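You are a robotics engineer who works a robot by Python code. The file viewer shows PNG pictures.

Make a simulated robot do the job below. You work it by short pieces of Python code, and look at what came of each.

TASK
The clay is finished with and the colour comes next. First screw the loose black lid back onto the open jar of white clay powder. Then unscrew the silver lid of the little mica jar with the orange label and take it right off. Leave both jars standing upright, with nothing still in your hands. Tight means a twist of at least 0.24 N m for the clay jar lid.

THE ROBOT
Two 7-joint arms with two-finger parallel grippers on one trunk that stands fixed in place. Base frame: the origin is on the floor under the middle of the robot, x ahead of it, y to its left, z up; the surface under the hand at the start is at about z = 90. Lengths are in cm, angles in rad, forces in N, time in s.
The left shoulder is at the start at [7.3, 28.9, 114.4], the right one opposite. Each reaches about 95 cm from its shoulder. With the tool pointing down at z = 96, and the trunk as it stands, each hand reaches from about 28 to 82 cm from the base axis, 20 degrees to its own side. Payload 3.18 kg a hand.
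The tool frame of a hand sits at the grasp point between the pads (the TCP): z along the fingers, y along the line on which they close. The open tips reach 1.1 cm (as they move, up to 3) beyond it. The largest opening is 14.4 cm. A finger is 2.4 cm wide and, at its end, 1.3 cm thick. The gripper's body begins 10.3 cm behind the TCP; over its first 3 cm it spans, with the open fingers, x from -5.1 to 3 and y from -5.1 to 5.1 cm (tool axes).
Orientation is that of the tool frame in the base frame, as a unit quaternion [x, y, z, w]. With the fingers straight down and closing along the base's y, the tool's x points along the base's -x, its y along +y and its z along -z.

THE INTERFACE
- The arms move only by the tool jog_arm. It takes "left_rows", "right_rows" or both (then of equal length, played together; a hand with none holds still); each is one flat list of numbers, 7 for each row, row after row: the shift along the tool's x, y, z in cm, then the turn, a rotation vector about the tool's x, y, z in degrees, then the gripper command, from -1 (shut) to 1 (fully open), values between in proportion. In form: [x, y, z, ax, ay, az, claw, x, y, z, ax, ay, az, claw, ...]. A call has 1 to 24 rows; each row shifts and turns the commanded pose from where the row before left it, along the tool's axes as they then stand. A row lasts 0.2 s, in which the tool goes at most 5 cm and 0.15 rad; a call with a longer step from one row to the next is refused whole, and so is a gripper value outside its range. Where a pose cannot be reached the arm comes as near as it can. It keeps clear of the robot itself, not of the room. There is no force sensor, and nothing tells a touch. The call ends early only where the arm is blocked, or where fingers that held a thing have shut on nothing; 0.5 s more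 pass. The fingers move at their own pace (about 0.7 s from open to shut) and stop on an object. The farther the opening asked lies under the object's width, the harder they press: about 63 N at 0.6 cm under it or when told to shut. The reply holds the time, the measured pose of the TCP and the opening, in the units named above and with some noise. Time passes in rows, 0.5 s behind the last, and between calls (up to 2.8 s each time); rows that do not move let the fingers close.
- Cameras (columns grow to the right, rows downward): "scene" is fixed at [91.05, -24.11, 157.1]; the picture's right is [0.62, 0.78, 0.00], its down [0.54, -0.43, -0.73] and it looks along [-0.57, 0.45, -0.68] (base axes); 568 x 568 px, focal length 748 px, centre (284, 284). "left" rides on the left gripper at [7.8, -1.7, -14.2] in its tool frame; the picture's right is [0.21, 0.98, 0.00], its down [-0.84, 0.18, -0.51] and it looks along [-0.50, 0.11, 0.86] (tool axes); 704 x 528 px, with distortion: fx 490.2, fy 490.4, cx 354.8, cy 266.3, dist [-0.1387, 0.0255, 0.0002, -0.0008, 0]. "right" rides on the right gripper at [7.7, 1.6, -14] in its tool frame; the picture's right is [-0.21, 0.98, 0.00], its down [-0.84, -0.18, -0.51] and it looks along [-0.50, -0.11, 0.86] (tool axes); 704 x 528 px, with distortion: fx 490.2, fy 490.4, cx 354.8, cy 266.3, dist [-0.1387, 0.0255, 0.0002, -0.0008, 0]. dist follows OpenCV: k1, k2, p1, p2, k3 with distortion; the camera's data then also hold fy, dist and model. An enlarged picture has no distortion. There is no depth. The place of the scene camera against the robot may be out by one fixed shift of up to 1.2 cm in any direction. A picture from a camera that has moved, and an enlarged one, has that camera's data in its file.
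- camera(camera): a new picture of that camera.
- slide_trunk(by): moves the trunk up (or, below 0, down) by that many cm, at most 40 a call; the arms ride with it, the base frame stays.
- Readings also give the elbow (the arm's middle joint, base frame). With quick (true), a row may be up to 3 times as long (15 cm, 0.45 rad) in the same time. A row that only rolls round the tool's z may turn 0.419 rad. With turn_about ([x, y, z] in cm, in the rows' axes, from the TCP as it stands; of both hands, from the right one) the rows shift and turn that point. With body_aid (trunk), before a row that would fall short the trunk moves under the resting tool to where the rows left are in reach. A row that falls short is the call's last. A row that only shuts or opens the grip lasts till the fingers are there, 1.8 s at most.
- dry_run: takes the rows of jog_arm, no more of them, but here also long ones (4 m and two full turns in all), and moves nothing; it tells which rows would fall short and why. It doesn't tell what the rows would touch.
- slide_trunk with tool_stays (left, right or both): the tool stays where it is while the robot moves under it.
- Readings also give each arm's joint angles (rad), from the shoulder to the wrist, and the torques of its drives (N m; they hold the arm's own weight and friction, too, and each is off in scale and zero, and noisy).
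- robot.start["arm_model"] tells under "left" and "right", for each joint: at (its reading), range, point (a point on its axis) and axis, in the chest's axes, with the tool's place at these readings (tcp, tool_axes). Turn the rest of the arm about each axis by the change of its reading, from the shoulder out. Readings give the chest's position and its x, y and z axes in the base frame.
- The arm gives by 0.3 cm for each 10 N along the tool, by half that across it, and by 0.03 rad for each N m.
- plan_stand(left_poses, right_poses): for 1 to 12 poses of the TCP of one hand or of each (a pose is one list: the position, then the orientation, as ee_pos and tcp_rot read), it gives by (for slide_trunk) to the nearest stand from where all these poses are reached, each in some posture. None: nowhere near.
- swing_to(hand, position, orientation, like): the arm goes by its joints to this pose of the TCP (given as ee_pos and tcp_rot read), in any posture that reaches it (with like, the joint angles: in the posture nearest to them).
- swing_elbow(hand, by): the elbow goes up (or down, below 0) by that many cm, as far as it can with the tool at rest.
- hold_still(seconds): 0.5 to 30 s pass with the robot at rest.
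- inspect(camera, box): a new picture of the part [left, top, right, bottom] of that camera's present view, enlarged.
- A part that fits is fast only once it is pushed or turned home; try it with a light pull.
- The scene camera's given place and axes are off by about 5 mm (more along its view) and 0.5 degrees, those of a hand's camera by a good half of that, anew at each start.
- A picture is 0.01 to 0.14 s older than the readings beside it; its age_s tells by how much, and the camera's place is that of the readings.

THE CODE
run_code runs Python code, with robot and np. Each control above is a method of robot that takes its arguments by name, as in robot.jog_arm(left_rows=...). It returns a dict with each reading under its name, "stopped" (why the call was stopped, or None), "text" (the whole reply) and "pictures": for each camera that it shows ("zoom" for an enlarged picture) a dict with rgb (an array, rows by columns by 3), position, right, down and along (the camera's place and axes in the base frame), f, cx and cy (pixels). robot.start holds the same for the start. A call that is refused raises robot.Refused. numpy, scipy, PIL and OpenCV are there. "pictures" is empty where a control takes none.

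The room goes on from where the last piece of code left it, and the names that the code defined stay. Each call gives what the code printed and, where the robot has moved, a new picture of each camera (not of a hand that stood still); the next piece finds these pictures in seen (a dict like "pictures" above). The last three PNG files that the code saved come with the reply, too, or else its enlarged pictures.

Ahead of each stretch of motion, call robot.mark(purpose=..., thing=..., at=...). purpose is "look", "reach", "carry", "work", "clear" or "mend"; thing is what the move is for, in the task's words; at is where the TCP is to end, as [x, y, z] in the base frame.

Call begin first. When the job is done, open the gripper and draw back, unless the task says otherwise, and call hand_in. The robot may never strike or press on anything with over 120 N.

Request:
begin()

```text
The code runs in /workdir/runs/start0.
time: 0.0
left_ee_pos: [36.77, 20.21, 117.46]
left_tcp_rot: [0.0, 1.0, 0.0, 0.001]
left_grip_width: 14.39
left_joint angles: [2.232, 0.742, -1.318, 2.056, -1.81, 2.421, -2.585]
left_joint torques: [14.76, -1.26, 8.22, -5.09, 0.09, -0.07, -0.03]
left_elbow: [31.67, 51.09, 130.2]
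right_ee_pos: [40.72, -9.48, 115.54]
right_tcp_rot: [0.0, 1.0, 0.0, -0.001]
right_grip_width: 14.35
right_joint angles: [2.262, 0.452, -1.475, 1.864, -1.707, 2.154, -2.4]
right_joint torques: [17.32, 0.53, 8.94, -3.54, 0.03, 0.07, 0.02]
right_elbow: [35.7, -42.21, 133.74]
trunk travel left (down, up): [-22.6, 14.3]
chest position: [5.22, 0.0, 114.6]
chest axes: [[0.994, -0.0002, -0.1092], [0.0002, 1.0, 0.0], [0.1092, 0.0, 0.994]]
at 0 s; pictures: scene, right, left
```

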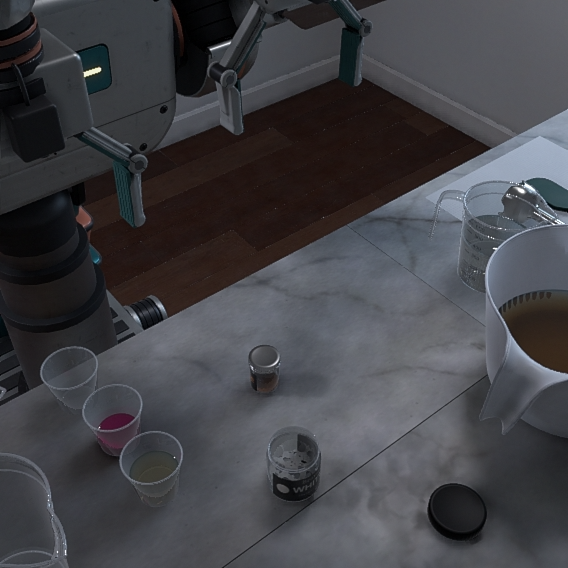

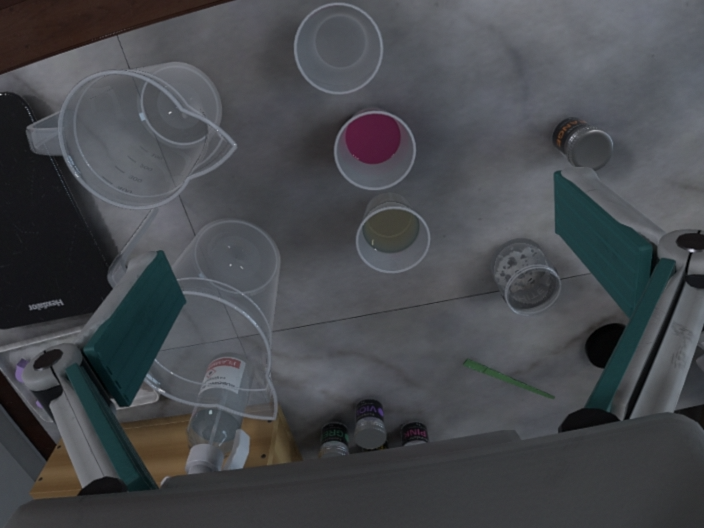

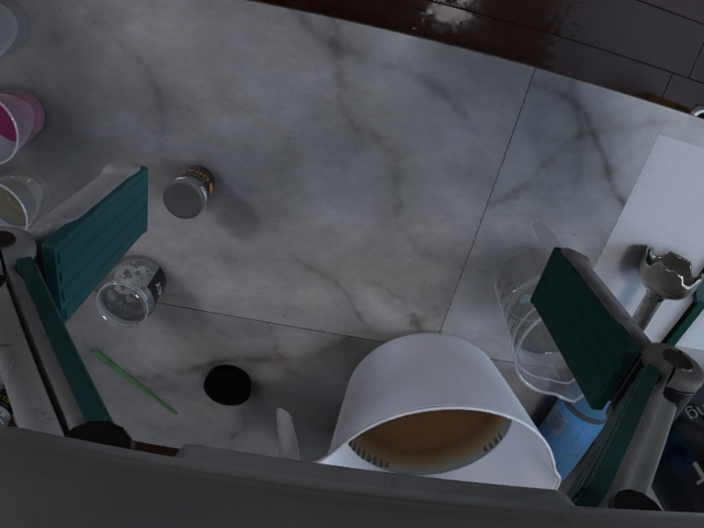

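```python
import json
from PIL import Image
s=robot.start
print(s.keys())
for k,v in s['pictures'].items():
    print(k,{a:(b if a!='rgb' else b.shape) for a,b in v.items()})
print(s['arm_model'])
Z={}
def zoom(cam,box,name):
    r=robot.inspect(camera=cam,box=box)
    p=r['pictures']['zoom']; Z[name]=p
    Image.fromarray(p['rgb']).save(name+'.png')
    print(name,{a:(b if a!='rgb' else b.shape) for a,b in p.items()})
    return p
zoom('scene',[240,410,350,520],'s_clay')
zoom('scene',[215,320,315,420],'s_mica')
zoom('scene',[407,460,507,560],'s_lid')
```

```text
dict_keys(['stopped', 'text', 'time', 'left_ee_pos', 'left_tcp_rot', 'left_grip_width', 'left_joint angles', 'left_joint torques', 'left_elbow', 'right_ee_pos', 'right_tcp_rot', 'right_grip_width', 'right_joint angles', 'right_joint torques', 'right_elbow', 'trunk travel left (down, up)', 'chest position', 'chest axes', 'pictures', 'arm_model'])
scene {'position': array([ 91.05, -24.11, 157.1 ]), 'right': array([0.6234, 0.7819, 0.    ]), 'down': array([ 0.5353, -0.4268, -0.7289]), 'along': array([-0.5699,  0.4544, -0.6847]), 'f': 748.5, 'cx': 284.0, 'cy': 284.0, 'age_s': 0.067, 'rgb': (568, 568, 3)}
right {'position': array([ 33.09,  -7.87, 129.48]), 'right': array([2.088e-01, 9.779e-01, 2.000e-04]), 'down': array([ 0.8426, -0.18  ,  0.5076]), 'along': array([ 0.4964, -0.1059, -0.8616]), 'f': 490.2, 'cx': 354.8, 'cy': 266.3, 'fy': 490.4, 'dist': array([-0.1387,  0.0255,  0.0002, -0.0008,  0.    ]), 'model': 'radial', 'age_s': 0.047, 'rgb': (528, 704, 3)}
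left {'position': array([ 28.74,  18.5 , 131.69]), 'right': array([-0.2095,  0.9778, -0.0024]), 'down': array([0.8425, 0.1817, 0.5071]), 'along': array([ 0.4963,  0.1043, -0.8619]), 'f': 490.2, 'cx': 354.8, 'cy': 266.3, 'fy': 490.4, 'dist': array([-0.1387,  0.0255,  0.0002, -0.0008,  0.    ]), 'model': 'radial', 'age_s': 0.026, 'rgb': (528, 704, 3)}
{'left': {'at': [2.23175, 0.74229, -1.31703, 2.05513, -1.81043, 2.42007, -2.58431], 'range': [[-1.15192, 2.96706], [-0.40143, 2.56563], [-2.56563, 2.56563], [0.03491, 2.51327], [-2.86234, 2.86234], [-2.86234, 2.86234], [-3.00197, 3.00197]], 'point': [[2.0, 21.56, 0.0], [2.0, 28.86, 0.0], [8.35, 36.24, 4.94], [24.31, 51.23, 18.34], [26.98, 41.89, 23.91], [28.12, 20.28, 31.22], [28.73, 20.28, 25.76]], 'axis': [[0.0, -1.0, 0.0], [-0.6138, 0.0, 0.7894], [-0.5818, -0.676, -0.4523], [0.7281, -0.185, -0.66], [-0.0499, 0.946, -0.3202], [0.4005, 0.735, 0.5472], [-0.1093, 0.0, 0.994]], 'slides': [False, False, False, False, False, False, False], 'tcp': [30.87, 20.28, 6.27], 'tool_axes': [[-0.994, -0.0001, -0.1093], [-0.0001, 1.0, 0.0], [0.1093, 0.0, -0.994]]}, 'right': {'at': [2.26142, 0.45221, -1.47463, 1.86366, -1.7078, 2.15339, -2.40018], 'range': [[-1.15192, 2.96706], [-0.40143, 2.56563], [-2.56563, 2.56563], [0.03491, 2.51327], [-2.86234, 2.86234], [-2.86234, 2.86234], [-3.00197, 3.00197]], 'point': [[2.0, -21.56, 0.0], [2.0, -28.86, 0.0], [9.57, -33.63, 6.26], [28.1, -41.96, 21.95], [31.09, -31.89, 25.82], [32.51, -9.42, 29.72], [33.1, -9.42, 24.25]], 'axis': [[0.0, -1.0, 0.0], [0.637, 0.0, -0.7709], [0.6934, -0.4369, 0.5729], [-0.6664, -0.0863, 0.7406], [0.0622, 0.9834, 0.1706], [-0.5275, 0.6391, -0.5597], [0.1074, 0.0005, -0.9942]], 'slides': [False, False, False, False, False, False, False], 'tcp': [35.21, -9.41, 4.76], 'tool_axes':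 [[-0.9942, 0.0004, -0.1074], [0.0004, 1.0, 0.0006], [0.1074, 0.0005, -0.9942]]}}
s_clay {'position': array([ 91.05, -24.11, 157.1 ]), 'right': array([0.6234, 0.7819, 0.    ]), 'down': array([ 0.5353, -0.4268, -0.7289]), 'along': array([-0.5699,  0.4544, -0.6847]), 'f': 3865.2, 'cx': 227.2, 'cy': -650.6, 'age_s': 0.067, 'rgb': (568, 568, 3)}
s_mica {'position': array([ 91.05, -24.11, 157.1 ]), 'right': array([0.6234, 0.7819, 0.    ]), 'down': array([ 0.5353, -0.4268, -0.7289]), 'along': array([-0.5699,  0.4544, -0.6847]), 'f': 4251.7, 'cx': 391.9, 'cy': -204.5, 'age_s': 0.067, 'rgb': (568, 568, 3)}
s_lid {'position': array([ 91.05, -24.11, 157.1 ]), 'right': array([0.6234, 0.7819, 0.    ]), 'down': array([ 0.5353, -0.4268, -0.7289]), 'along': array([-0.5699,  0.4544, -0.6847]), 'f': 4251.7, 'cx': -698.6, 'cy': -999.7, 'age_s': 0.067, 'rgb': (568, 568, 3)}
at 0 s; pictures: s_clay.png, s_mica.png, s_lid.png
```

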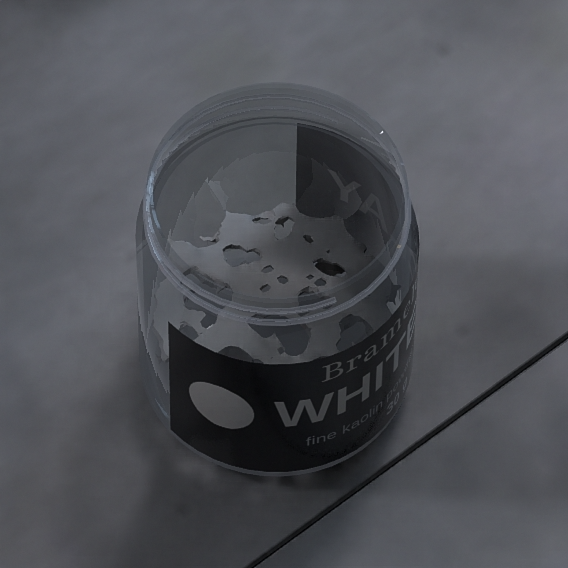

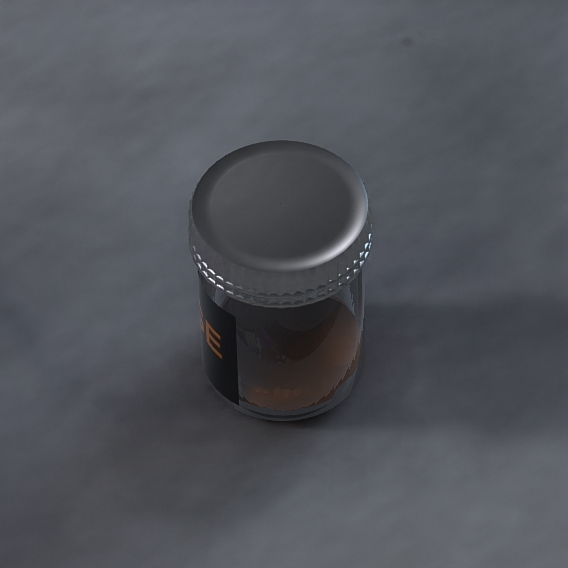

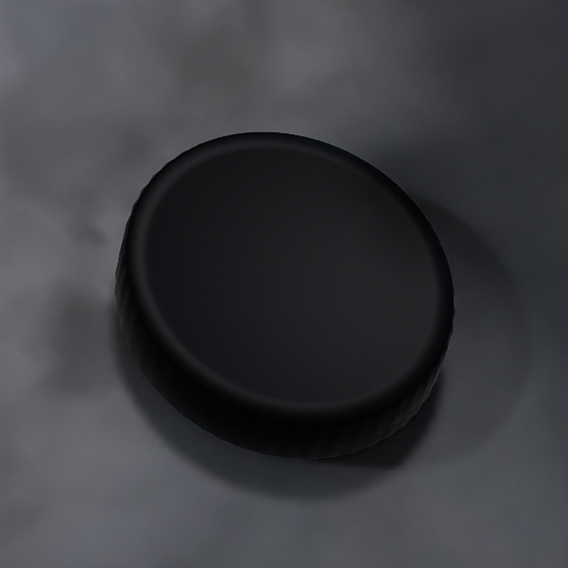

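```python
zoom('left',[70,235,190,345],'l_clay')
zoom('left',[140,145,240,235],'l_mica')
zoom('left',[178,340,278,430],'l_lid')
```

```text
l_clay {'position': array([ 28.74,  18.5 , 131.69]), 'right': array([-0.2095,  0.9778, -0.0024]), 'down': array([0.8425, 0.1817, 0.5071]), 'along': array([ 0.4963,  0.1043, -0.8619]), 'f': 2223.7, 'cx': 1411.5, 'cy': 149.1, 'age_s': 0.026, 'rgb': (525, 704, 3)}
l_mica {'position': array([ 28.74,  18.5 , 131.69]), 'right': array([-0.2095,  0.9778, -0.0024]), 'down': array([0.8425, 0.1817, 0.5071]), 'along': array([ 0.4963,  0.1043, -0.8619]), 'f': 2730.2, 'cx': 1293.7, 'cy': 700.1, 'age_s': 0.026, 'rgb': (525, 704, 3)}
l_lid {'position': array([ 28.74,  18.5 , 131.69]), 'right': array([-0.2095,  0.9778, -0.0024]), 'down': array([0.8425, 0.1817, 0.5071]), 'along': array([ 0.4963,  0.1043, -0.8619]), 'f': 2703.8, 'cx': 1069.3, 'cy': -409.1, 'age_s': 0.026, 'rgb': (525, 704, 3)}
at 0 s; pictures: l_clay.png, l_mica.png, l_lid.png
```

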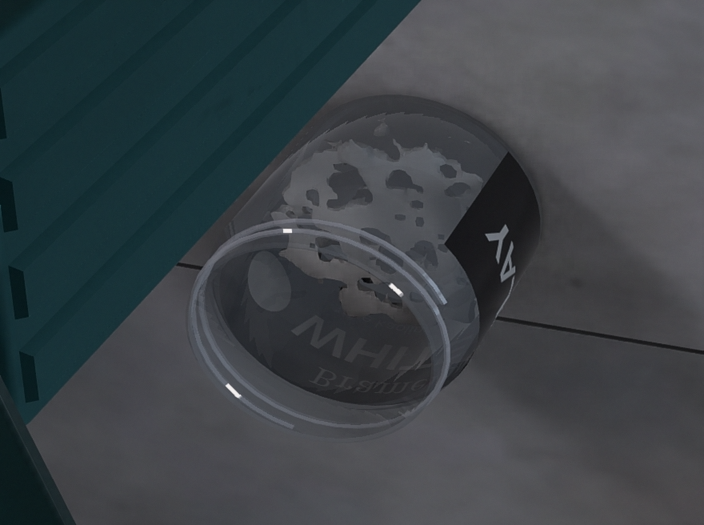

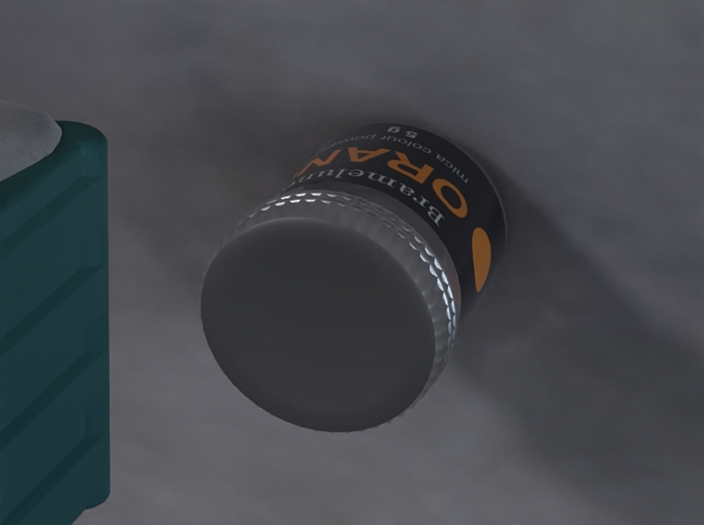

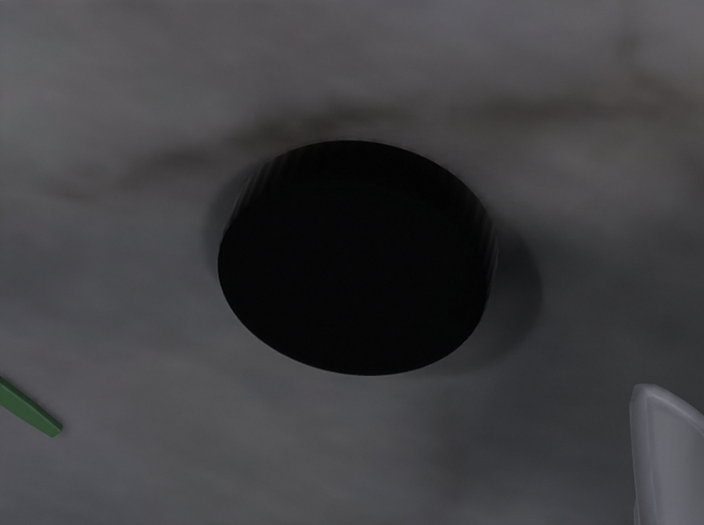

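```python
zoom('right',[467,222,587,332],'r_clay')
zoom('right',[533,98,633,188],'r_mica')
zoom('right',[290,370,450,470],'r_others')
```

```text
r_clay {'position': array([ 33.09,  -7.87, 129.48]), 'right': array([2.088e-01, 9.779e-01, 2.000e-04]), 'down': array([ 0.8426, -0.18  ,  0.5076]), 'along': array([ 0.4964, -0.1059, -0.8616]), 'f': 2257.8, 'cx': -463.1, 'cy': 211.2, 'age_s': 0.047, 'rgb': (525, 704, 3)}
r_mica {'position': array([ 33.09,  -7.87, 129.48]), 'right': array([2.088e-01, 9.779e-01, 2.000e-04]), 'down': array([ 0.8426, -0.18  ,  0.5076]), 'along': array([ 0.4964, -0.1059, -0.8616]), 'f': 2578.9, 'cx': -910.9, 'cy': 946.3, 'age_s': 0.047, 'rgb': (525, 704, 3)}
r_others {'position': array([ 33.09,  -7.87, 129.48]), 'right': array([2.088e-01, 9.779e-01, 2.000e-04]), 'down': array([ 0.8426, -0.18  ,  0.5076]), 'along': array([ 0.4964, -0.1059, -0.8616]), 'f': 2095.4, 'cx': 284.1, 'cy': -409.2, 'age_s': 0.047, 'rgb': (525, 704, 3)}
at 0 s; pictures: r_clay.png, r_mica.png, r_others.png
```

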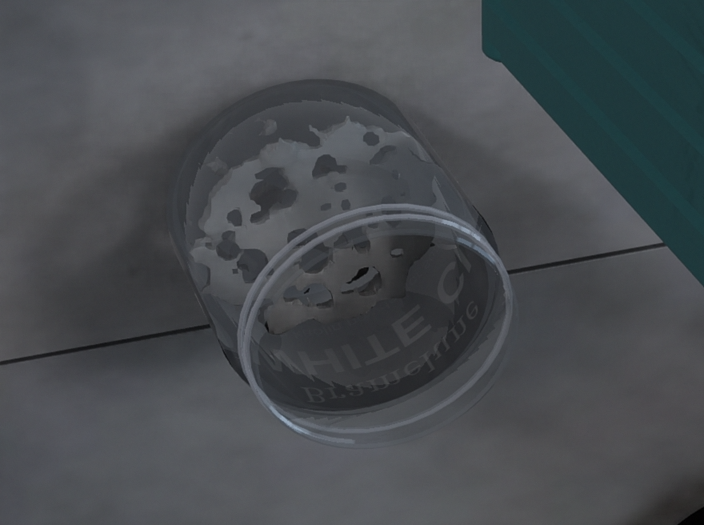

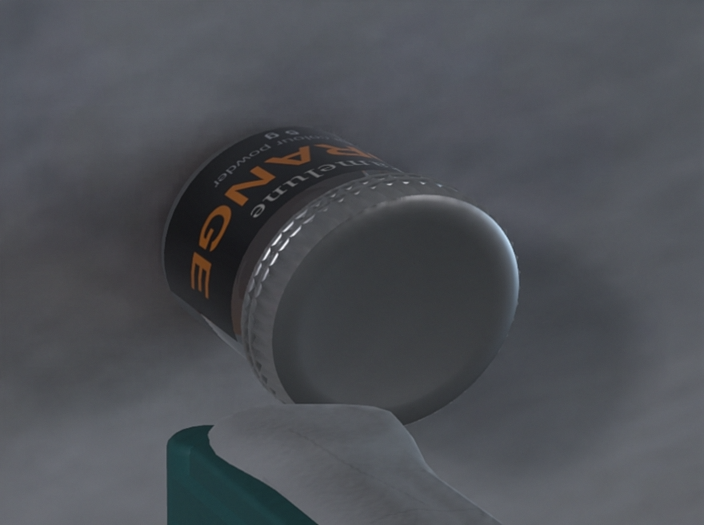

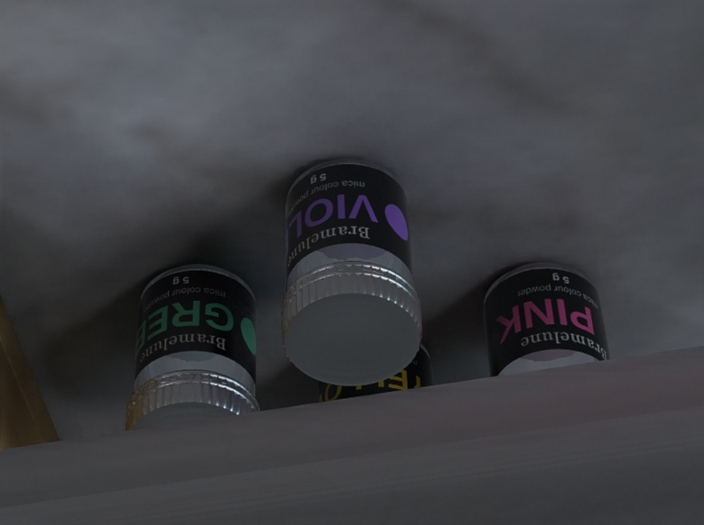

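```python
import cv2
from scipy.spatial.transform import Rotation as Rot
from scipy.optimize import least_squares
def ray(p,u,v):
    if 'dist' in p:
        K=np.array([[p['f'],0,p['cx']],[0,p['fy'],p['cy']],[0,0,1]])
        x,y=cv2.undistortPointsIter(np.array([[[u,v]]],float),K,np.array(p['dist']),None,None,(3,100,1e-9))[0,0]
    else:
        x=(u-p['cx'])/p['f']; y=(v-p['cy'])/p['f']
    d=p['along']+x*p['right']+y*p['down']
    return np.array(p['position']),d/np.linalg.norm(d)
def proj(p,P):
    P=np.atleast_2d(P)-p['position']
    z=P@p['along']; x=P@p['right']/z; y=P@p['down']/z
    if 'dist' in p:
        k1,k2,p1,p2,k3=p['dist']; r2=x*x+y*y; s=1+k1*r2+k2*r2*r2
        x,y=x*s+2*p1*x*y+p2*(r2+2*x*x), y*s+p1*(r2+2*y*y)+2*p2*x*y
    return np.c_[p['cx']+p['f']*x,p['cy']+p.get('fy',p['f'])*y]
def tri(obs):
    A=np.zeros((3,3));b=np.zeros(3);R=[]
    for p,u,v in obs:
        o,d=ray(p,u,v);M=np.eye(3)-np.outer(d,d);A+=M;b+=M@o;R.append((o,M))
    X=np.linalg.solve(A,b)
    return X.round(2),[round(float(np.linalg.norm(M@(X-o))),2) for o,M in R]
def onz(p,u,v,z):
    o,d=ray(p,u,v);return o+d*(z-o[2])/d[2]
S=robot.start['pictures']
print('mica top',tri([(Z['l_mica'],318,325),(Z['r_mica'],396,312)]),tri([(Z['l_mica'],318,325),(Z['r_mica'],396,312),(Z['s_mica'],280,205)]))
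print('clay top',tri([(Z['l_clay'],316,340),(Z['r_clay'],384,337)]),tri([(Z['l_clay'],316,340),(Z['r_clay'],384,337),(Z['s_clay'],277,188)]))
print('lid top',tri([(Z['l_lid'],354,280),(Z['s_lid'],291,276)]))
for n in ['s_clay','l_clay','r_clay']:
    im=Z[n]['rgb'].astype(float); im=np.clip((im-30)*2.4,0,255).astype(np.uint8)
    Image.fromarray(cv2.resize(im,None,fx=1.6,fy=1.6,interpolation=cv2.INTER_CUBIC)).save(n+'_e.png')
```

```text
mica top (array([47.14,  7.62, 94.22]), [0.06, 0.06]) (array([46.96,  7.82, 94.76]), [0.15, 0.39, 0.45])
clay top (array([58.58,  2.42, 95.35]), [0.02, 0.02]) (array([58.48,  2.62, 95.59]), [0.12, 0.28, 0.39])
lid top (array([71.61, 12.75, 91.  ]), [0.33, 0.33])
at 0 s; pictures: s_clay_e.png, l_clay_e.png, r_clay_e.png
```

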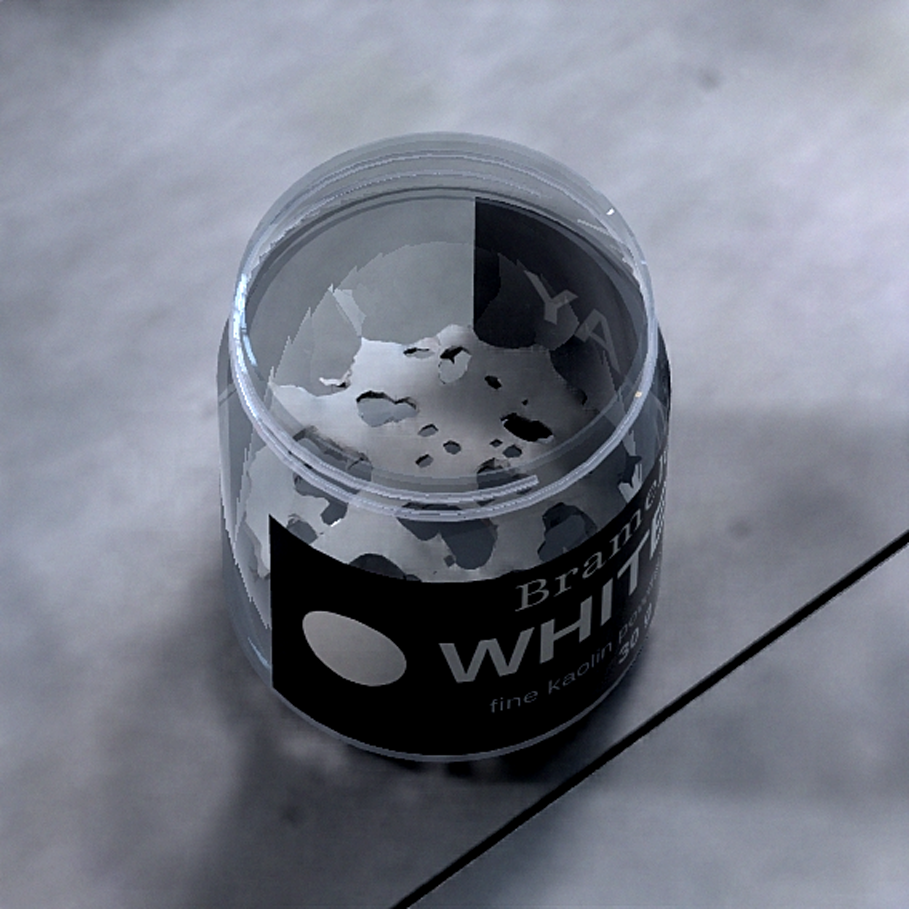

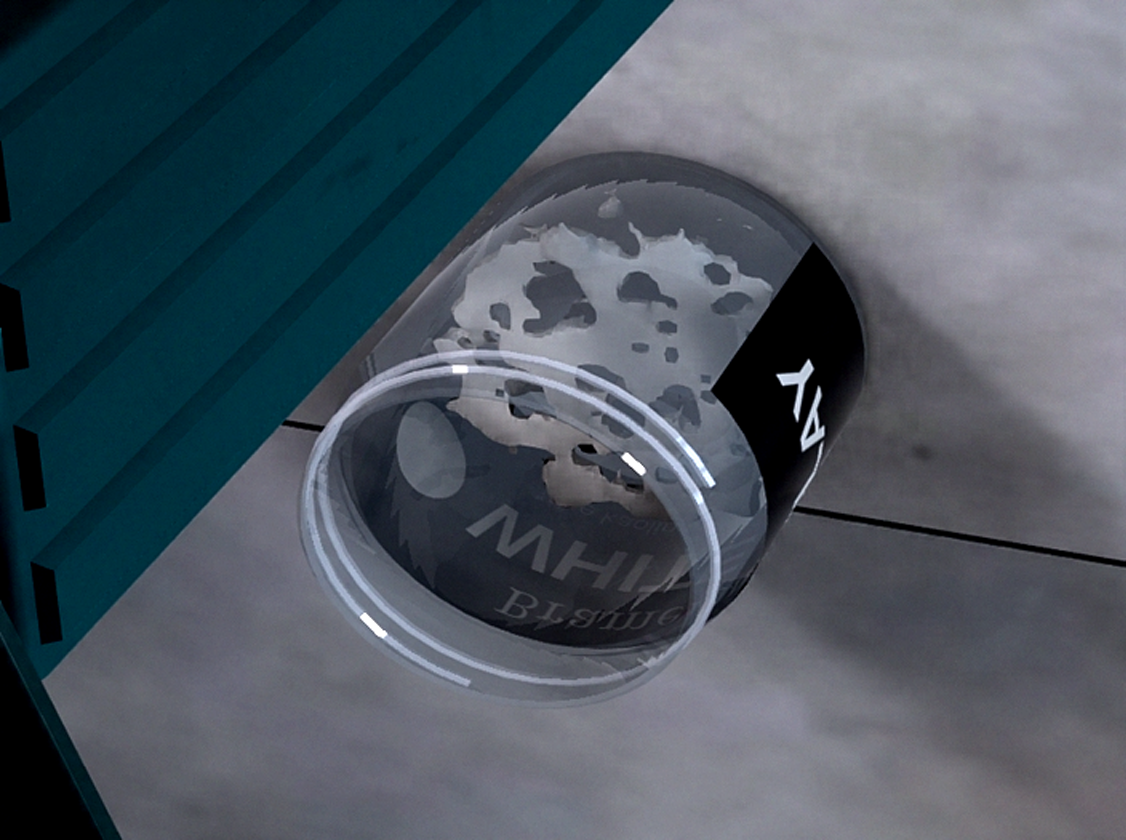

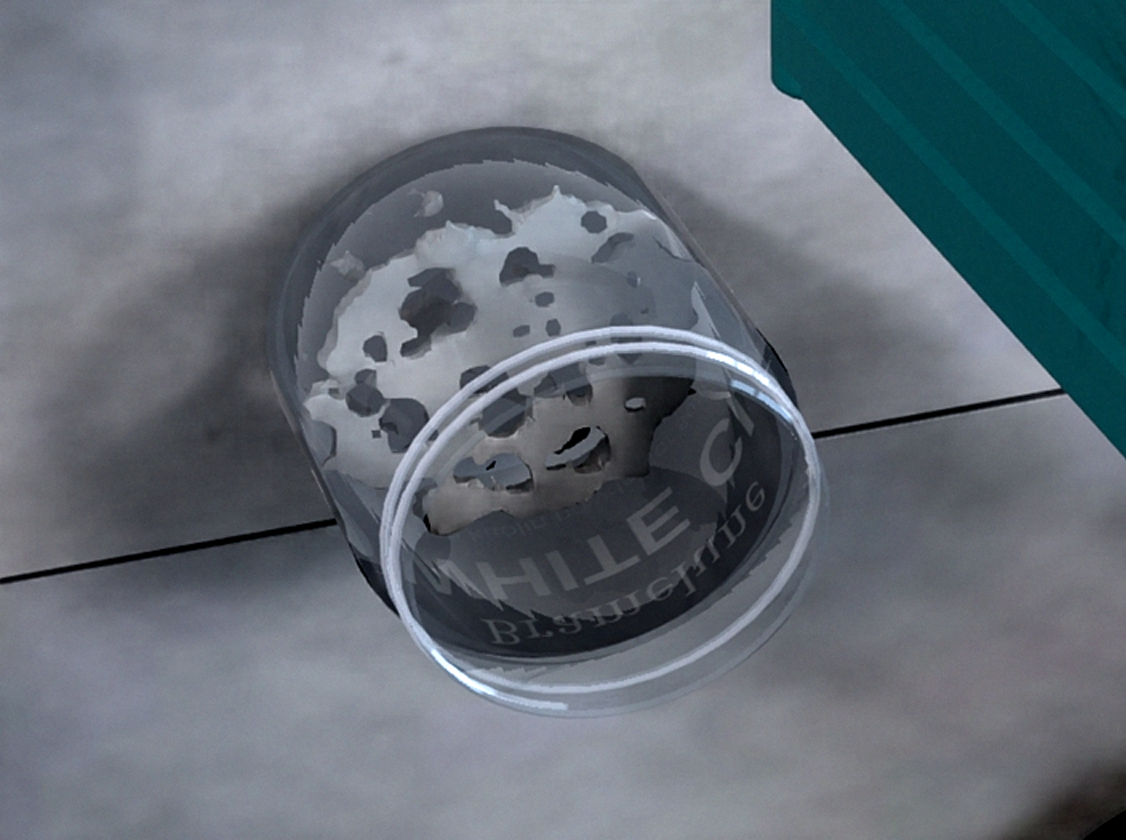

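```python
print('cup yellow rim',tri([(S['scene'],151,457),(S['right'],393,239)]))
print('cup pink rim',tri([(S['scene'],112,407),(S['right'],375,150)]))
print('cup empty rim',tri([(S['scene'],69,368),(S['right'],338,48)]))
print('cup edge',onz(S['right'],430,239,95.5))
print('handle tip',tri([(S['scene'],484,418),(S['left'],281,409)]))
for uv in [(440,334),(375,352),(490,360)]: print('pitcher base',onz(S['left'],*uv,90))
for uv in [(487,370),(495,395),(540,432)]: print('pitcher base s',onz(S['scene'],*uv,90))
for z in (102,104,106,108):
    print(z,[onz(S['left'],*uv,z).round(1)[:2] for uv in [(440,404),(350,438),(530,428),(318,461)]],[onz(S['scene'],*uv,z).round(1)[:2] for uv in [(486,280),(520,232),(565,224),(510,335),(560,378)]])
print('table edge',onz(S['left'],300,8,90),onz(S['left'],600,83,90),onz(S['right'],100,40,90),onz(S['scene'],200,302,90))
print('meas cup',onz(S['scene'],460,275,90),onz(S['left'],497,280,90))
dn=[0,1,0,0]
for poses in ([[71.6,12.7,93.2]+dn],[[71.6,12.7,93.2]+dn,[71.6,12.7,100]+dn,[58.5,2.5,98]+dn,[47,7.6,97]+dn]):
    r=robot.plan_stand(right_poses=poses);print(r['text'])
zoom('scene',[0,0,190,240],'g_r');zoom('scene',[190,0,390,150],'g_l');zoom('scene',[400,130,568,450],'pitch')
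```

```text
cup yellow rim (array([50.86, -8.54, 95.56]), [0.07, 0.07])
cup pink rim (array([43.47, -8.59, 95.89]), [0.04, 0.04])
cup empty rim (array([36.23, -9.63, 96.11]), [0.0, 0.0])
cup edge [51.47343324 -5.77770365 95.5       ]
handle tip (array([67.95, 19.29, 96.13]), [0.44, 0.44])
pitcher base [59.10633829 34.33542484 90.        ]
pitcher base [63.0154976  28.02979843 90.        ]
pitcher base [61.53917114 41.07665332 90.        ]
pitcher base s [61.42060189 29.80245597 90.        ]
pitcher base s [64.40764453 27.6476865  90.        ]
pitcher base s [70.74231362 27.49529825 90.        ]
102 [array([57.7, 32.1]), array([63.5, 25.4]), array([59.1, 41.2]), array([67.4, 23.2])] [array([58.3, 29.9]), array([55.4, 39.4]), array([57.7, 44.7]), array([65.1, 25.5]), array([71.7, 24.8])]
104 [array([55.7, 31.2]), array([61.2, 25. ]), array([57.1, 39.7]), array([64.8, 22.9])] [array([59.5, 28. ]), array([56.7, 37.1]), array([58.9, 42.2]), array([66.1, 23.7]), array([72.4, 23. ])]
106 [array([53.8, 30.3]), array([58.8, 24.5]), array([55. , 38.2]), array([62.2, 22.5])] [array([60.7, 26. ]), array([58. , 34.8]), array([60.1, 39.7]), array([67. , 21.9]), array([73.1, 21.3])]
108 [array([51.8, 29.4]), array([56.5, 24. ]), array([53. , 36.6]), array([59.6, 22.2])] [array([61.9, 24. ]), array([59.3, 32.5]), array([61.4, 37.2]), array([68. , 20.1]), array([73.8, 19.5])]
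table edge [30.85227044 14.5041915  90.        ] [30.74133695 40.09598278 90.        ] [ 31.75702501 -27.79923137  90.        ] [31.13948609  9.94391241 90.        ]
meas cup [48.38859387 39.75874475 90.        ] [51.27728606 37.99649492 90.        ]
by: None
by: None
g_r {'position': array([ 91.05, -24.11, 157.1 ]), 'right': array([0.6234, 0.7819, 0.    ]), 'down': array([ 0.5353, -0.4268, -0.7289]), 'along': array([-0.5699,  0.4544, -0.6847]), 'f': 1771.6, 'cx': 672.1, 'cy': 672.1, 'age_s': 0.067, 'rgb': (568, 568, 3)}
g_l {'position': array([ 91.05, -24.11, 157.1 ]), 'right': array([0.6234, 0.7819, 0.    ]), 'down': array([ 0.5353, -0.4268, -0.7289]), 'along': array([-0.5699,  0.4544, -0.6847]), 'f': 2125.9, 'cx': 267.0, 'cy': 806.6, 'age_s': 0.067, 'rgb': (568, 568, 3)}
pitch {'position': array([ 91.05, -24.11, 157.1 ]), 'right': array([0.6234, 0.7819, 0.    ]), 'down': array([ 0.5353, -0.4268, -0.7289]), 'along': array([-0.5699,  0.4544, -0.6847]), 'f': 1328.7, 'cx': 63.9, 'cy': 273.4, 'age_s': 0.067, 'rgb': (568, 568, 3)}
at 0 s; pictures: scene, g_r.png, g_l.png, pitch.png
```

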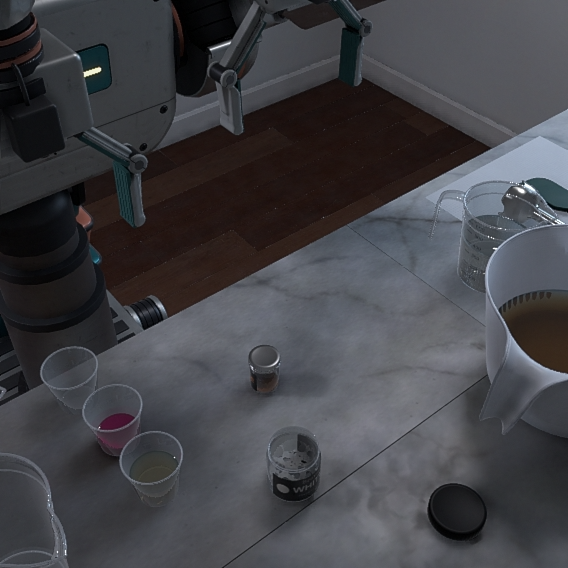

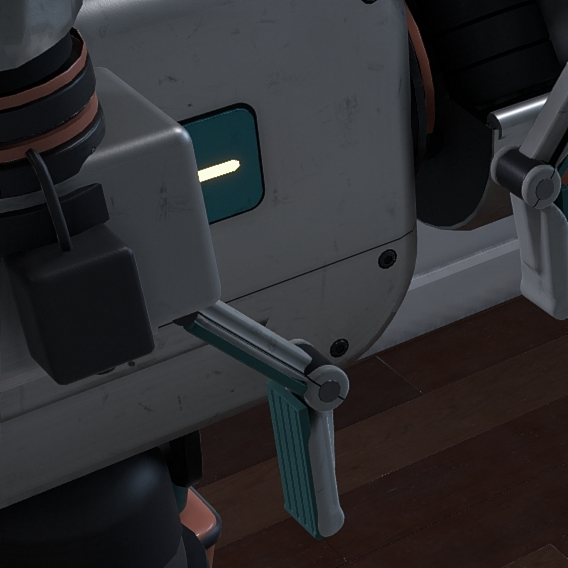

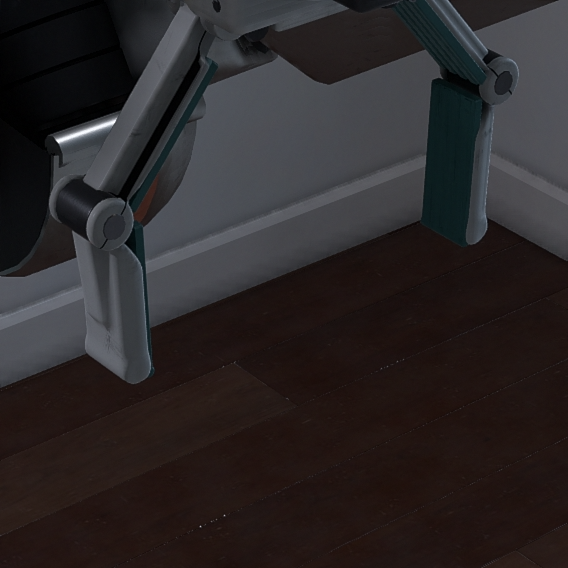

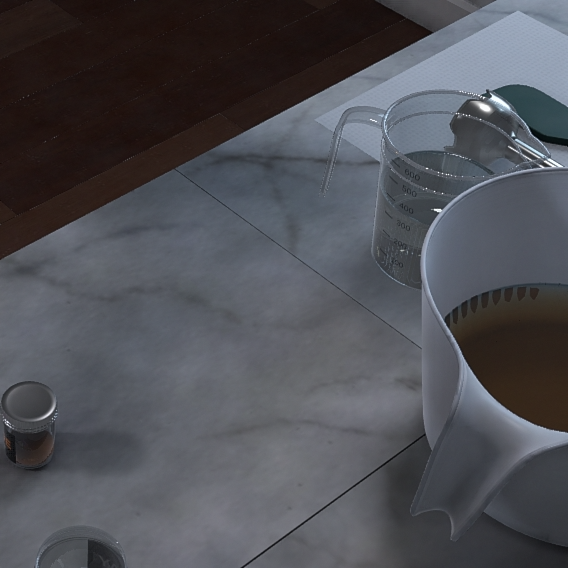

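```python
def adj(p,dp,dr):
    q=dict(p);R=Rot.from_rotvec(dr).as_matrix()
    q['position']=p['position']+dp
    for k in('right','down','along'): q[k]=R@p[k]
    return q
def circ(c,r,n=360):
    t=np.linspace(0,2*np.pi,n,endpoint=False);return np.c_[c[0]+r*np.cos(t),c[1]+r*np.sin(t),np.full(n,c[2])]
def cres(p,c,r,pts):
    return [np.linalg.norm(onz(p,u,v,c[2])[:2]-c[:2])-r for u,v in pts]
for n in ['s_mica','l_mica','r_mica']:
    im=Z[n]['rgb'].astype(float); im=np.clip((im-20)*2.6,0,255).astype(np.uint8)
    Image.fromarray(cv2.resize(im,None,fx=1.6,fy=1.6,interpolation=cv2.INTER_CUBIC)).save(n+'_e.png')
```

```text
at 0 s; pictures: s_mica_e.png, l_mica_e.png, r_mica_e.png
```

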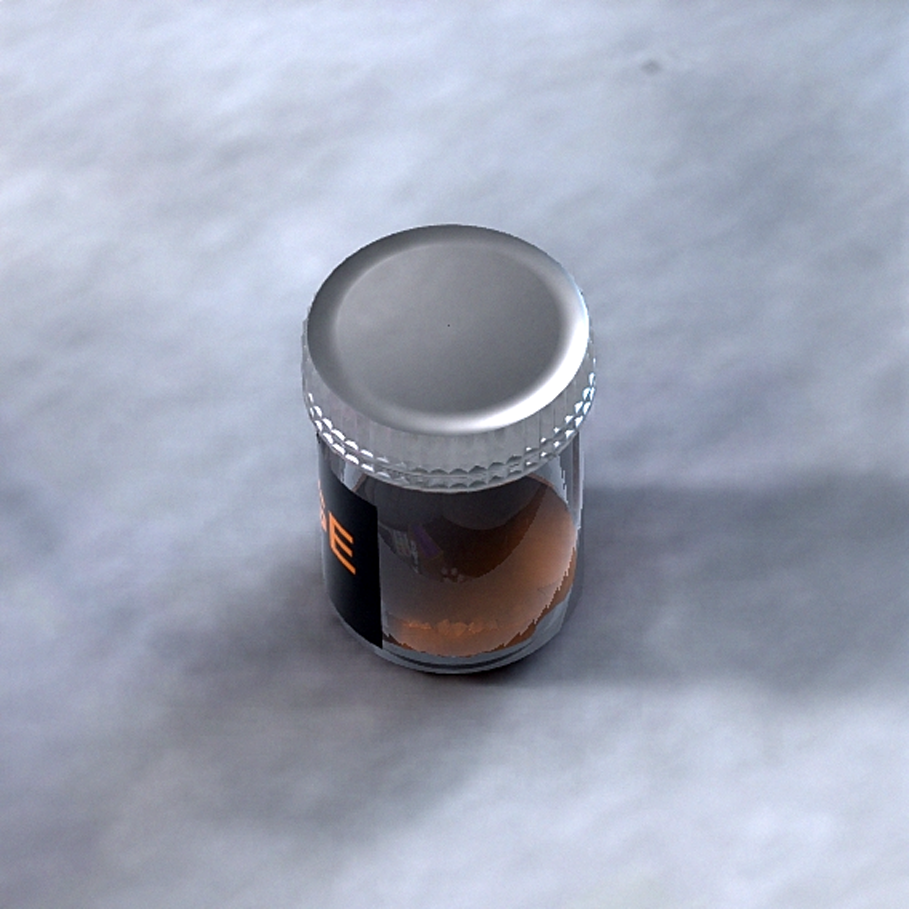

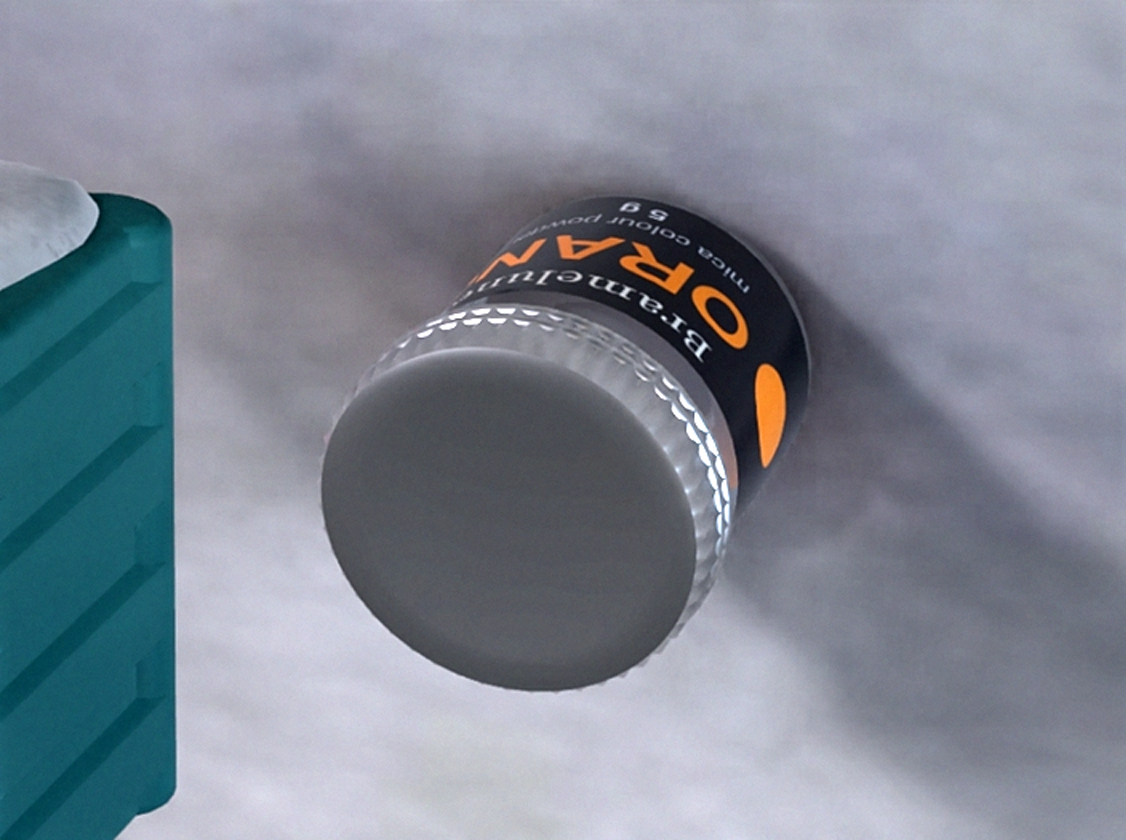

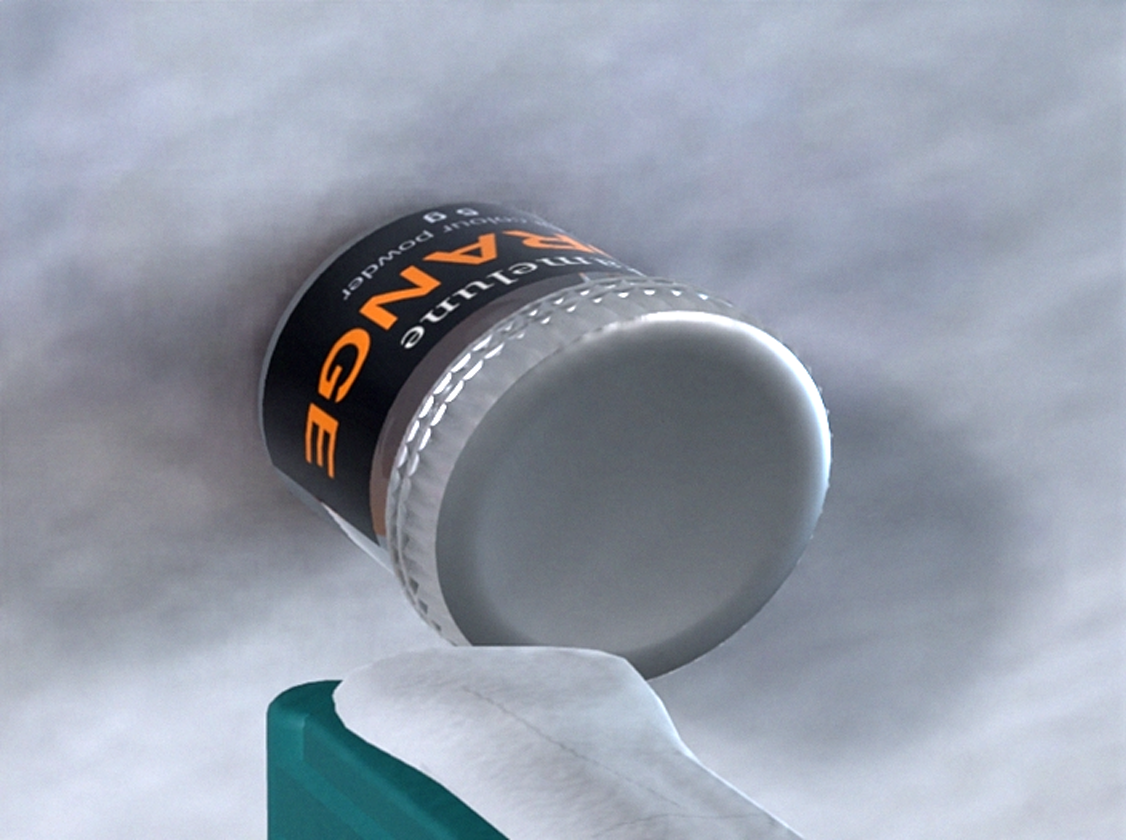

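```python
E=lambda L:[(u/1.6,v/1.6) for u,v in L]
obsC=[
('s_clay','ctop',E([(440,131),(350,150),(290,193),(530,146),(600,192),(640,250),(245,262),(440,478)])),
('s_clay','cbot',E([(450,763),(350,742),(550,742),(620,692),(280,697)])),
('l_clay','ctop',E([(560,707),(650,688),(480,694),(400,660),(330,595),(298,520)])),
('l_clay','cbot',E([(630,152),(720,170),(800,225),(550,168),(862,320)])),
('r_clay','ctop',E([(570,717),(680,697),(770,637),(826,540),(490,703)])),
('r_clay','cbot',E([(520,127),(420,147),(330,205),(275,300),(600,145)])),
('s_mica','mtop',E([(450,224),(308,330),(589,325),(450,433),(350,253),(550,255)])),
('s_mica','mlb',E([(450,492),(380,480),(530,476),(580,432),(325,440)])),
('s_mica','mbot',E([(455,673),(400,663),(520,658),(560,628),(350,633)])),
('l_mica','mtop',E([(321,495),(470,348),(696,550),(545,690),(400,640),(620,405)])),
('l_mica','mlb',E([(510,304),(600,322),(680,385),(732,500)])),
('l_mica','mbot',E([(630,196),(700,213),(770,268),(810,360)])),
('r_mica','mtop',E([(436,545),(680,311),(831,450),(750,620),(520,380),(680,668)])),
('r_mica','mlb',E([(386,510),(420,410),(500,325),(620,279)])),
('r_mica','mbot',E([(258,400),(285,315),(350,243),(450,204)])),
('s_lid','ltop',[(262,132),(200,143),(150,185),(350,157),(420,215),(452,290),(330,421),(220,393),(140,300),(420,385)]),
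('s_lid','lbot',[(310,459),(240,447),(170,400),(125,335),(380,443),(430,398)]),
('l_lid','ltop',[(218,265),(240,322),(300,363),(370,375),(440,358),(480,318)]),
('l_lid','lbot',[(345,140),(290,150),(400,148),(460,180),(490,222)]),
]
# finger pad corners in the scene picture: (zoom, u, v, base point)
obsP=[('g_l',467,246,np.array([36.77+1.15,20.21+7.2+0.15,117.46-1.1])),('g_r',318,538,np.array([40.72+1.15,-9.48+7.18+0.15,115.54-1.1]))]
names=['zt','cx','cy','cz','cr','crb','mx','my','mz','mr','mzl','mrl','mrb','lx','ly','lz','lr','lrb']
x0=np.r_[[90,58.5,2.5,95.5,2.5,2.7,47.1,7.6,94.3,1.55,93.4,1.65,1.5,71.6,12.7,91.2,2.6,2.7],np.zeros(18)]
def cams(x):
    c=x[18:].reshape(3,6);return {'s':c[0],'g':c[0],'l':c[1],'r':c[2]}
def res(x):
    g=dict(zip(names,x));C=cams(x);o=[]
    cc={'ctop':([g['cx'],g['cy'],g['cz']],g['cr']),'cbot':([g['cx'],g['cy'],g['zt']+.15],g['crb']),'mtop':([g['mx'],g['my'],g['mz']],g['mr']),'mlb':([g['mx'],g['my'],g['mzl']],g['mrl']),'mbot':([g['mx'],g['my'],g['zt']+.1],g['mrb']),'ltop':([g['lx'],g['ly'],g['lz']],g['lr']),'lbot':([g['lx'],g['ly'],g['zt']],g['lrb'])}
    for n,k,pts in obsC:
        c=C[n[0]];p=adj(Z[n],c[:3],c[3:]);o+=list(np.array(cres(p,np.array(cc[k][0]),cc[k][1],pts))/0.04)
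    for n,u,v,P in obsP:
        c=C['s'];p=adj(Z[n],c[:3],c[3:]);o+=list((proj(p,P)[0]-[u,v])/6)
    o+=list(C['s'][:3]/.7)+list(C['s'][3:]/.008)
    for k in 'lr': o+=list(C[k][:3]/.22)+list(C[k][3:]/.005)
    o.append((g['zt']-90)/.4)
    return np.array(o)
f=least_squares(res,x0);sd=np.sqrt(np.diag(np.linalg.inv(f.jac.T@f.jac)))
print(f.cost,len(f.fun))
for n,a,b in zip(names,f.x,sd):print(n,round(a,2),round(b,2))
print(f.x[18:].reshape(3,6).round(4));CAL=cams(f.x)
SC=lambda p:adj(p,CAL['s'][:3],CAL['s'][3:])
def onplane(p,u,v,ax,val):
    o,d=ray(p,u,v);return o+d*(val-o[ax])/d[ax]
T=np.array([40.72,-9.48,115.54]);p=SC(Z['g_r'])
for nm,u,v,xx in [('body low corner',219,303,3),('body top corner',184,130,3),('box low r',155,345,5.1),('box low l',60,385,5.1),('box top r',133,250,5.1),('box top l',35,285,5.1),('knuckle',331,390,1.5),('knuckle edge',349,385,1.5),('link top',222,303,1.2),('pad top',300,407,1.2),('tip outer',344,520,1.1)]:
    print(nm,((onplane(p,u,v,0,T[0]+xx)-T)*[-1,1,-1]).round(2))
```

```text
31.833272635688306 128
zt 89.92 0.24
cx 58.7 0.19
cy 2.77 0.16
cz 95.54 0.21
cr 2.4 0.02
crb 2.64 0.03
mx 47.08 0.16
my 8.0 0.15
mz 94.56 0.21
mr 1.67 0.01
mzl 93.59 0.23
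mrl 1.74 0.04
mrb 1.58 0.03
lx 71.42 0.23
ly 12.75 0.19
lz 91.04 0.24
lr 2.69 0.02
lrb 2.78 0.04
[[-3.7630e-01  8.5600e-02 -1.6534e+00  6.8000e-03  1.6000e-03  5.1000e-03]
 [ 1.8170e-01  4.6300e-02 -7.6600e-02  4.5000e-03  1.0000e-04  1.4000e-03]
 [-2.9340e-01  9.3000e-02  5.8320e-01  4.0000e-03  8.0000e-04 -4.0000e-04]]
body low corner [ -3.     4.53 -10.45]
body top corner [ -3.     4.48 -16.24]
box low r [ -5.1    1.45 -11.17]
box low l [ -5.1   -1.58 -11.  ]
box top r [ -5.1    1.44 -14.32]
box top l [ -5.1   -1.51 -14.26]
knuckle [-1.5   8.6  -4.73]
knuckle edge [-1.5   9.32 -4.64]
link top [-1.2   5.36 -9.28]
pad top [-1.2   7.47 -4.33]
tip outer [-1.1   8.53  1.26]
at 0 s; pictures: none, as the robot has not moved
```

```python
LC=lambda p:adj(p,CAL['l'][:3],CAL['l'][3:]); RC=lambda p:adj(p,CAL['r'][:3],CAL['r'][3:])
sc,lc,rc=SC(S['scene']),LC(S['left']),RC(S['right'])
print('cups',tri([(sc,151,457),(rc,393,239)]),tri([(sc,112,407),(rc,375,150)]),tri([(sc,69,368),(rc,338,48)]),onz(rc,416,150,95.8))
pp=SC(Z['pitch'])
print('handle',tri([(pp,413,514),(lc,279,408)]),tri([(pp,454,540),(lc,279,408)]),tri([(pp,433,512),(lc,281,409)]))
for z in(94,96,98,100):print(z,onz(pp,413,514,z).round(1),onz(pp,454,540,z).round(1),onz(lc,279,408,z).round(1))
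def Rdown(yaw): return Rot.from_euler('z',yaw,degrees=True)*Rot.from_quat([0,1,0,0])
def Rside(az,e): # tool z points along azimuth az, e degrees below level, camera up
    return Rot.from_euler('z',az,degrees=True)*Rot.from_euler('y',-(90-e),degrees=True)*Rot.from_quat([0,1,0,0])
def claw(w): return float(np.clip(w/14.4*2-1,-1,1))
def ext(w): return 1.1+10*(np.sqrt(1-((w/2-1.4)/10)**2)-0.8146)
def mkrows(p0,R0,seq):
    rows=[];p=np.array(p0,float);R=R0
    for q,Q,w in seq:
        rows+=list(R.inv().apply(np.array(q)-p))+list((R.inv()*Q).as_rotvec(degrees=True))+[claw(w)]
        p=np.array(q,float);R=Q
    return [float(x) for x in rows]
AM=robot.start['arm_model']
def fk(h,q,st=None):
    st=st or last
    m=AM[h];R=np.eye(3);t=np.zeros(3);pts=[];axs=[]
    for i in range(7):
        a=np.array(m['axis'][i]);P=np.array(m['point'][i]);pts.append(R@P+t);axs.append(R@a)
        Ri=Rot.from_rotvec(a/np.linalg.norm(a)*(q[i]-m['at'][i])).as_matrix()
        t=t+R@(P-Ri@P);R=R@Ri
    C=np.array(st['chest axes']).T;c=np.array(st['chest position'])
    return C@(R@m['tcp']+t)+c,Rot.from_matrix(C@R@np.array(m['tool_axes']).T),np.array(pts)@C.T+c,np.array(axs)@C.T
last=robot.start
def ikpath(h,q,seq):
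    q=np.array(q,float)
    for P,Q,_ in seq:
        for it in range(20):
            p,R,pts,ax=fk(h,q);e=np.r_[(np.array(P)-p)/30,(Q*R.inv()).as_rotvec()]
            J=np.r_[np.cross(ax,p-pts).T/30,ax.T];q=q+J.T@np.linalg.solve(J@J.T+1e-4*np.eye(6),e)
    return q
pL=np.array(last['left_ee_pos']);pR=np.array(last['right_ee_pos'])
RL=Rot.from_quat(last['left_tcp_rot']);RR=Rot.from_quat(last['right_tcp_rot'])
seq=[(pL+(np.array([71.4,12.75,93.1])-pL)*s,Rdown(320*s),8) for s in np.linspace(0,1,13)[1:]]
q=ikpath('left',last['left_joint angles'],seq);print(q.round(2),fk('left',q)[2].round(1))
seq2=[([58.7,2.8,98],Rdown(320),8)]
q=ikpath('left',q,seq2);print(q.round(2))
seq3=[([58.7,2.8,98],Rdown(320-a),8) for a in (90,180,240,270,290,310,330)]
print(robot.dry_run(left_rows=mkrows(pL,RL,seq+seq2+seq3))['text'])
Q=Rside(10.5,25);Ph=np.array([58.7,2.77,91.55])-Q.apply([0,0,2.2]);print(Ph)
Q2=Rside(28,18);Ph2=np.array([47.1,8,91.45])-Q2.apply([0,0,2.35])
sr=[(pR+(Ph-pR)*s,Rside(10.5*s,90-65*s),8) for s in np.linspace(0,1,9)[1:]]
q=ikpath('right',last['right_joint angles'],sr);print(q.round(2),fk('right',q)[2].round(1))
sr2=[(Ph+[-6,0,6],Q,8),(Ph2+[0,0,6],Q2,8),(Ph2,Q2,8)]
q=ikpath('right',q,sr2);print(q.round(2),fk('right',q)[2].round(1))
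r=robot.dry_run(right_rows=mkrows(pR,RR,sr+sr2));print(r)
```

```text
cups (array([51.03, -8.43, 95.15]), [0.02, 0.02]) (array([43.53, -8.46, 95.18]), [0.03, 0.03]) (array([36.06, -9.5 , 95.05]), [0.02, 0.02]) [43.94872483 -5.52878718 95.8       ]
handle (array([67.72, 18.95, 95.96]), [0.02, 0.02]) (array([69.66, 19.51, 94.73]), [0.65, 0.65]) (array([68.21, 19.5 , 95.93]), [0.38, 0.38])
94 [67.  20.3 94. ] [69.6 20.8 94. ] [69.9 19.  94. ]
96 [67.7 18.9 96. ] [70.3 19.3 96. ] [67.7 19.  96. ]
98 [68.5 17.5 98. ] [70.9 17.9 98. ] [65.5 18.9 98. ]
100 [ 69.3  16.  100. ] [ 71.6  16.4 100. ] [ 63.3  18.9 100. ]
[ 1.44  0.04 -0.77  0.86 -3.33  2.54  2.  ] [[  7.2  21.6 114.4]
 [  7.2  28.9 114.4]
 [ 17.8  29.3 111.8]
 [ 43.1  28.  107.9]
 [ 53.5  24.2 109.8]
 [ 71.4  12.7 118.2]
 [ 71.4  12.7 112.7]]
[ 1.44  0.06 -0.95  1.36 -3.42  3.01  2.12]
every row is in reach
[56.73951053  2.40664475 92.47976018]
[ 1.98  0.03 -2.16  2.11 -3.24  1.8  -1.45] [[  7.2 -21.6 114.4]
 [  7.2 -28.9 114.4]
 [ 17.6 -29.2 117.6]
 [ 42.6 -27.4 123.3]
 [ 41.9 -18.4 116.8]
 [ 34.4  -1.7 103.1]
 [ 39.3  -0.8 100.8]]
[ 2.05 -0.2  -2.3   2.34 -3.57  2.02 -1.32] [[  7.2 -21.6 114.4]
 [  7.2 -28.9 114.4]
 [ 17.2 -26.6 118.3]
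 [ 40.7 -19.2 125.2]
 [ 36.9 -13.  116.6]
 [ 24.   -4.3  99.9]
 [ 28.7  -1.8  98.2]]
{'stopped': None, 'text': "right hand would fall short: row 8, 9, 10, 11 (row 8: the arm would meet the robot's body; short by 2.9 cm and 0.105 rad; another posture of the arm reaches the last pose; with body_aid the robot looks for a place from which the rows are in reach)", 'right hand would fall short': "row 8, 9, 10, 11 (row 8: the arm would meet the robot's body; short by 2.9 cm and 0.105 rad; another posture of the arm reaches the last pose; with body_aid the robot looks for a place from which the rows are in reach)", 'pictures': {}}
at 0 s; pictures: scene
```

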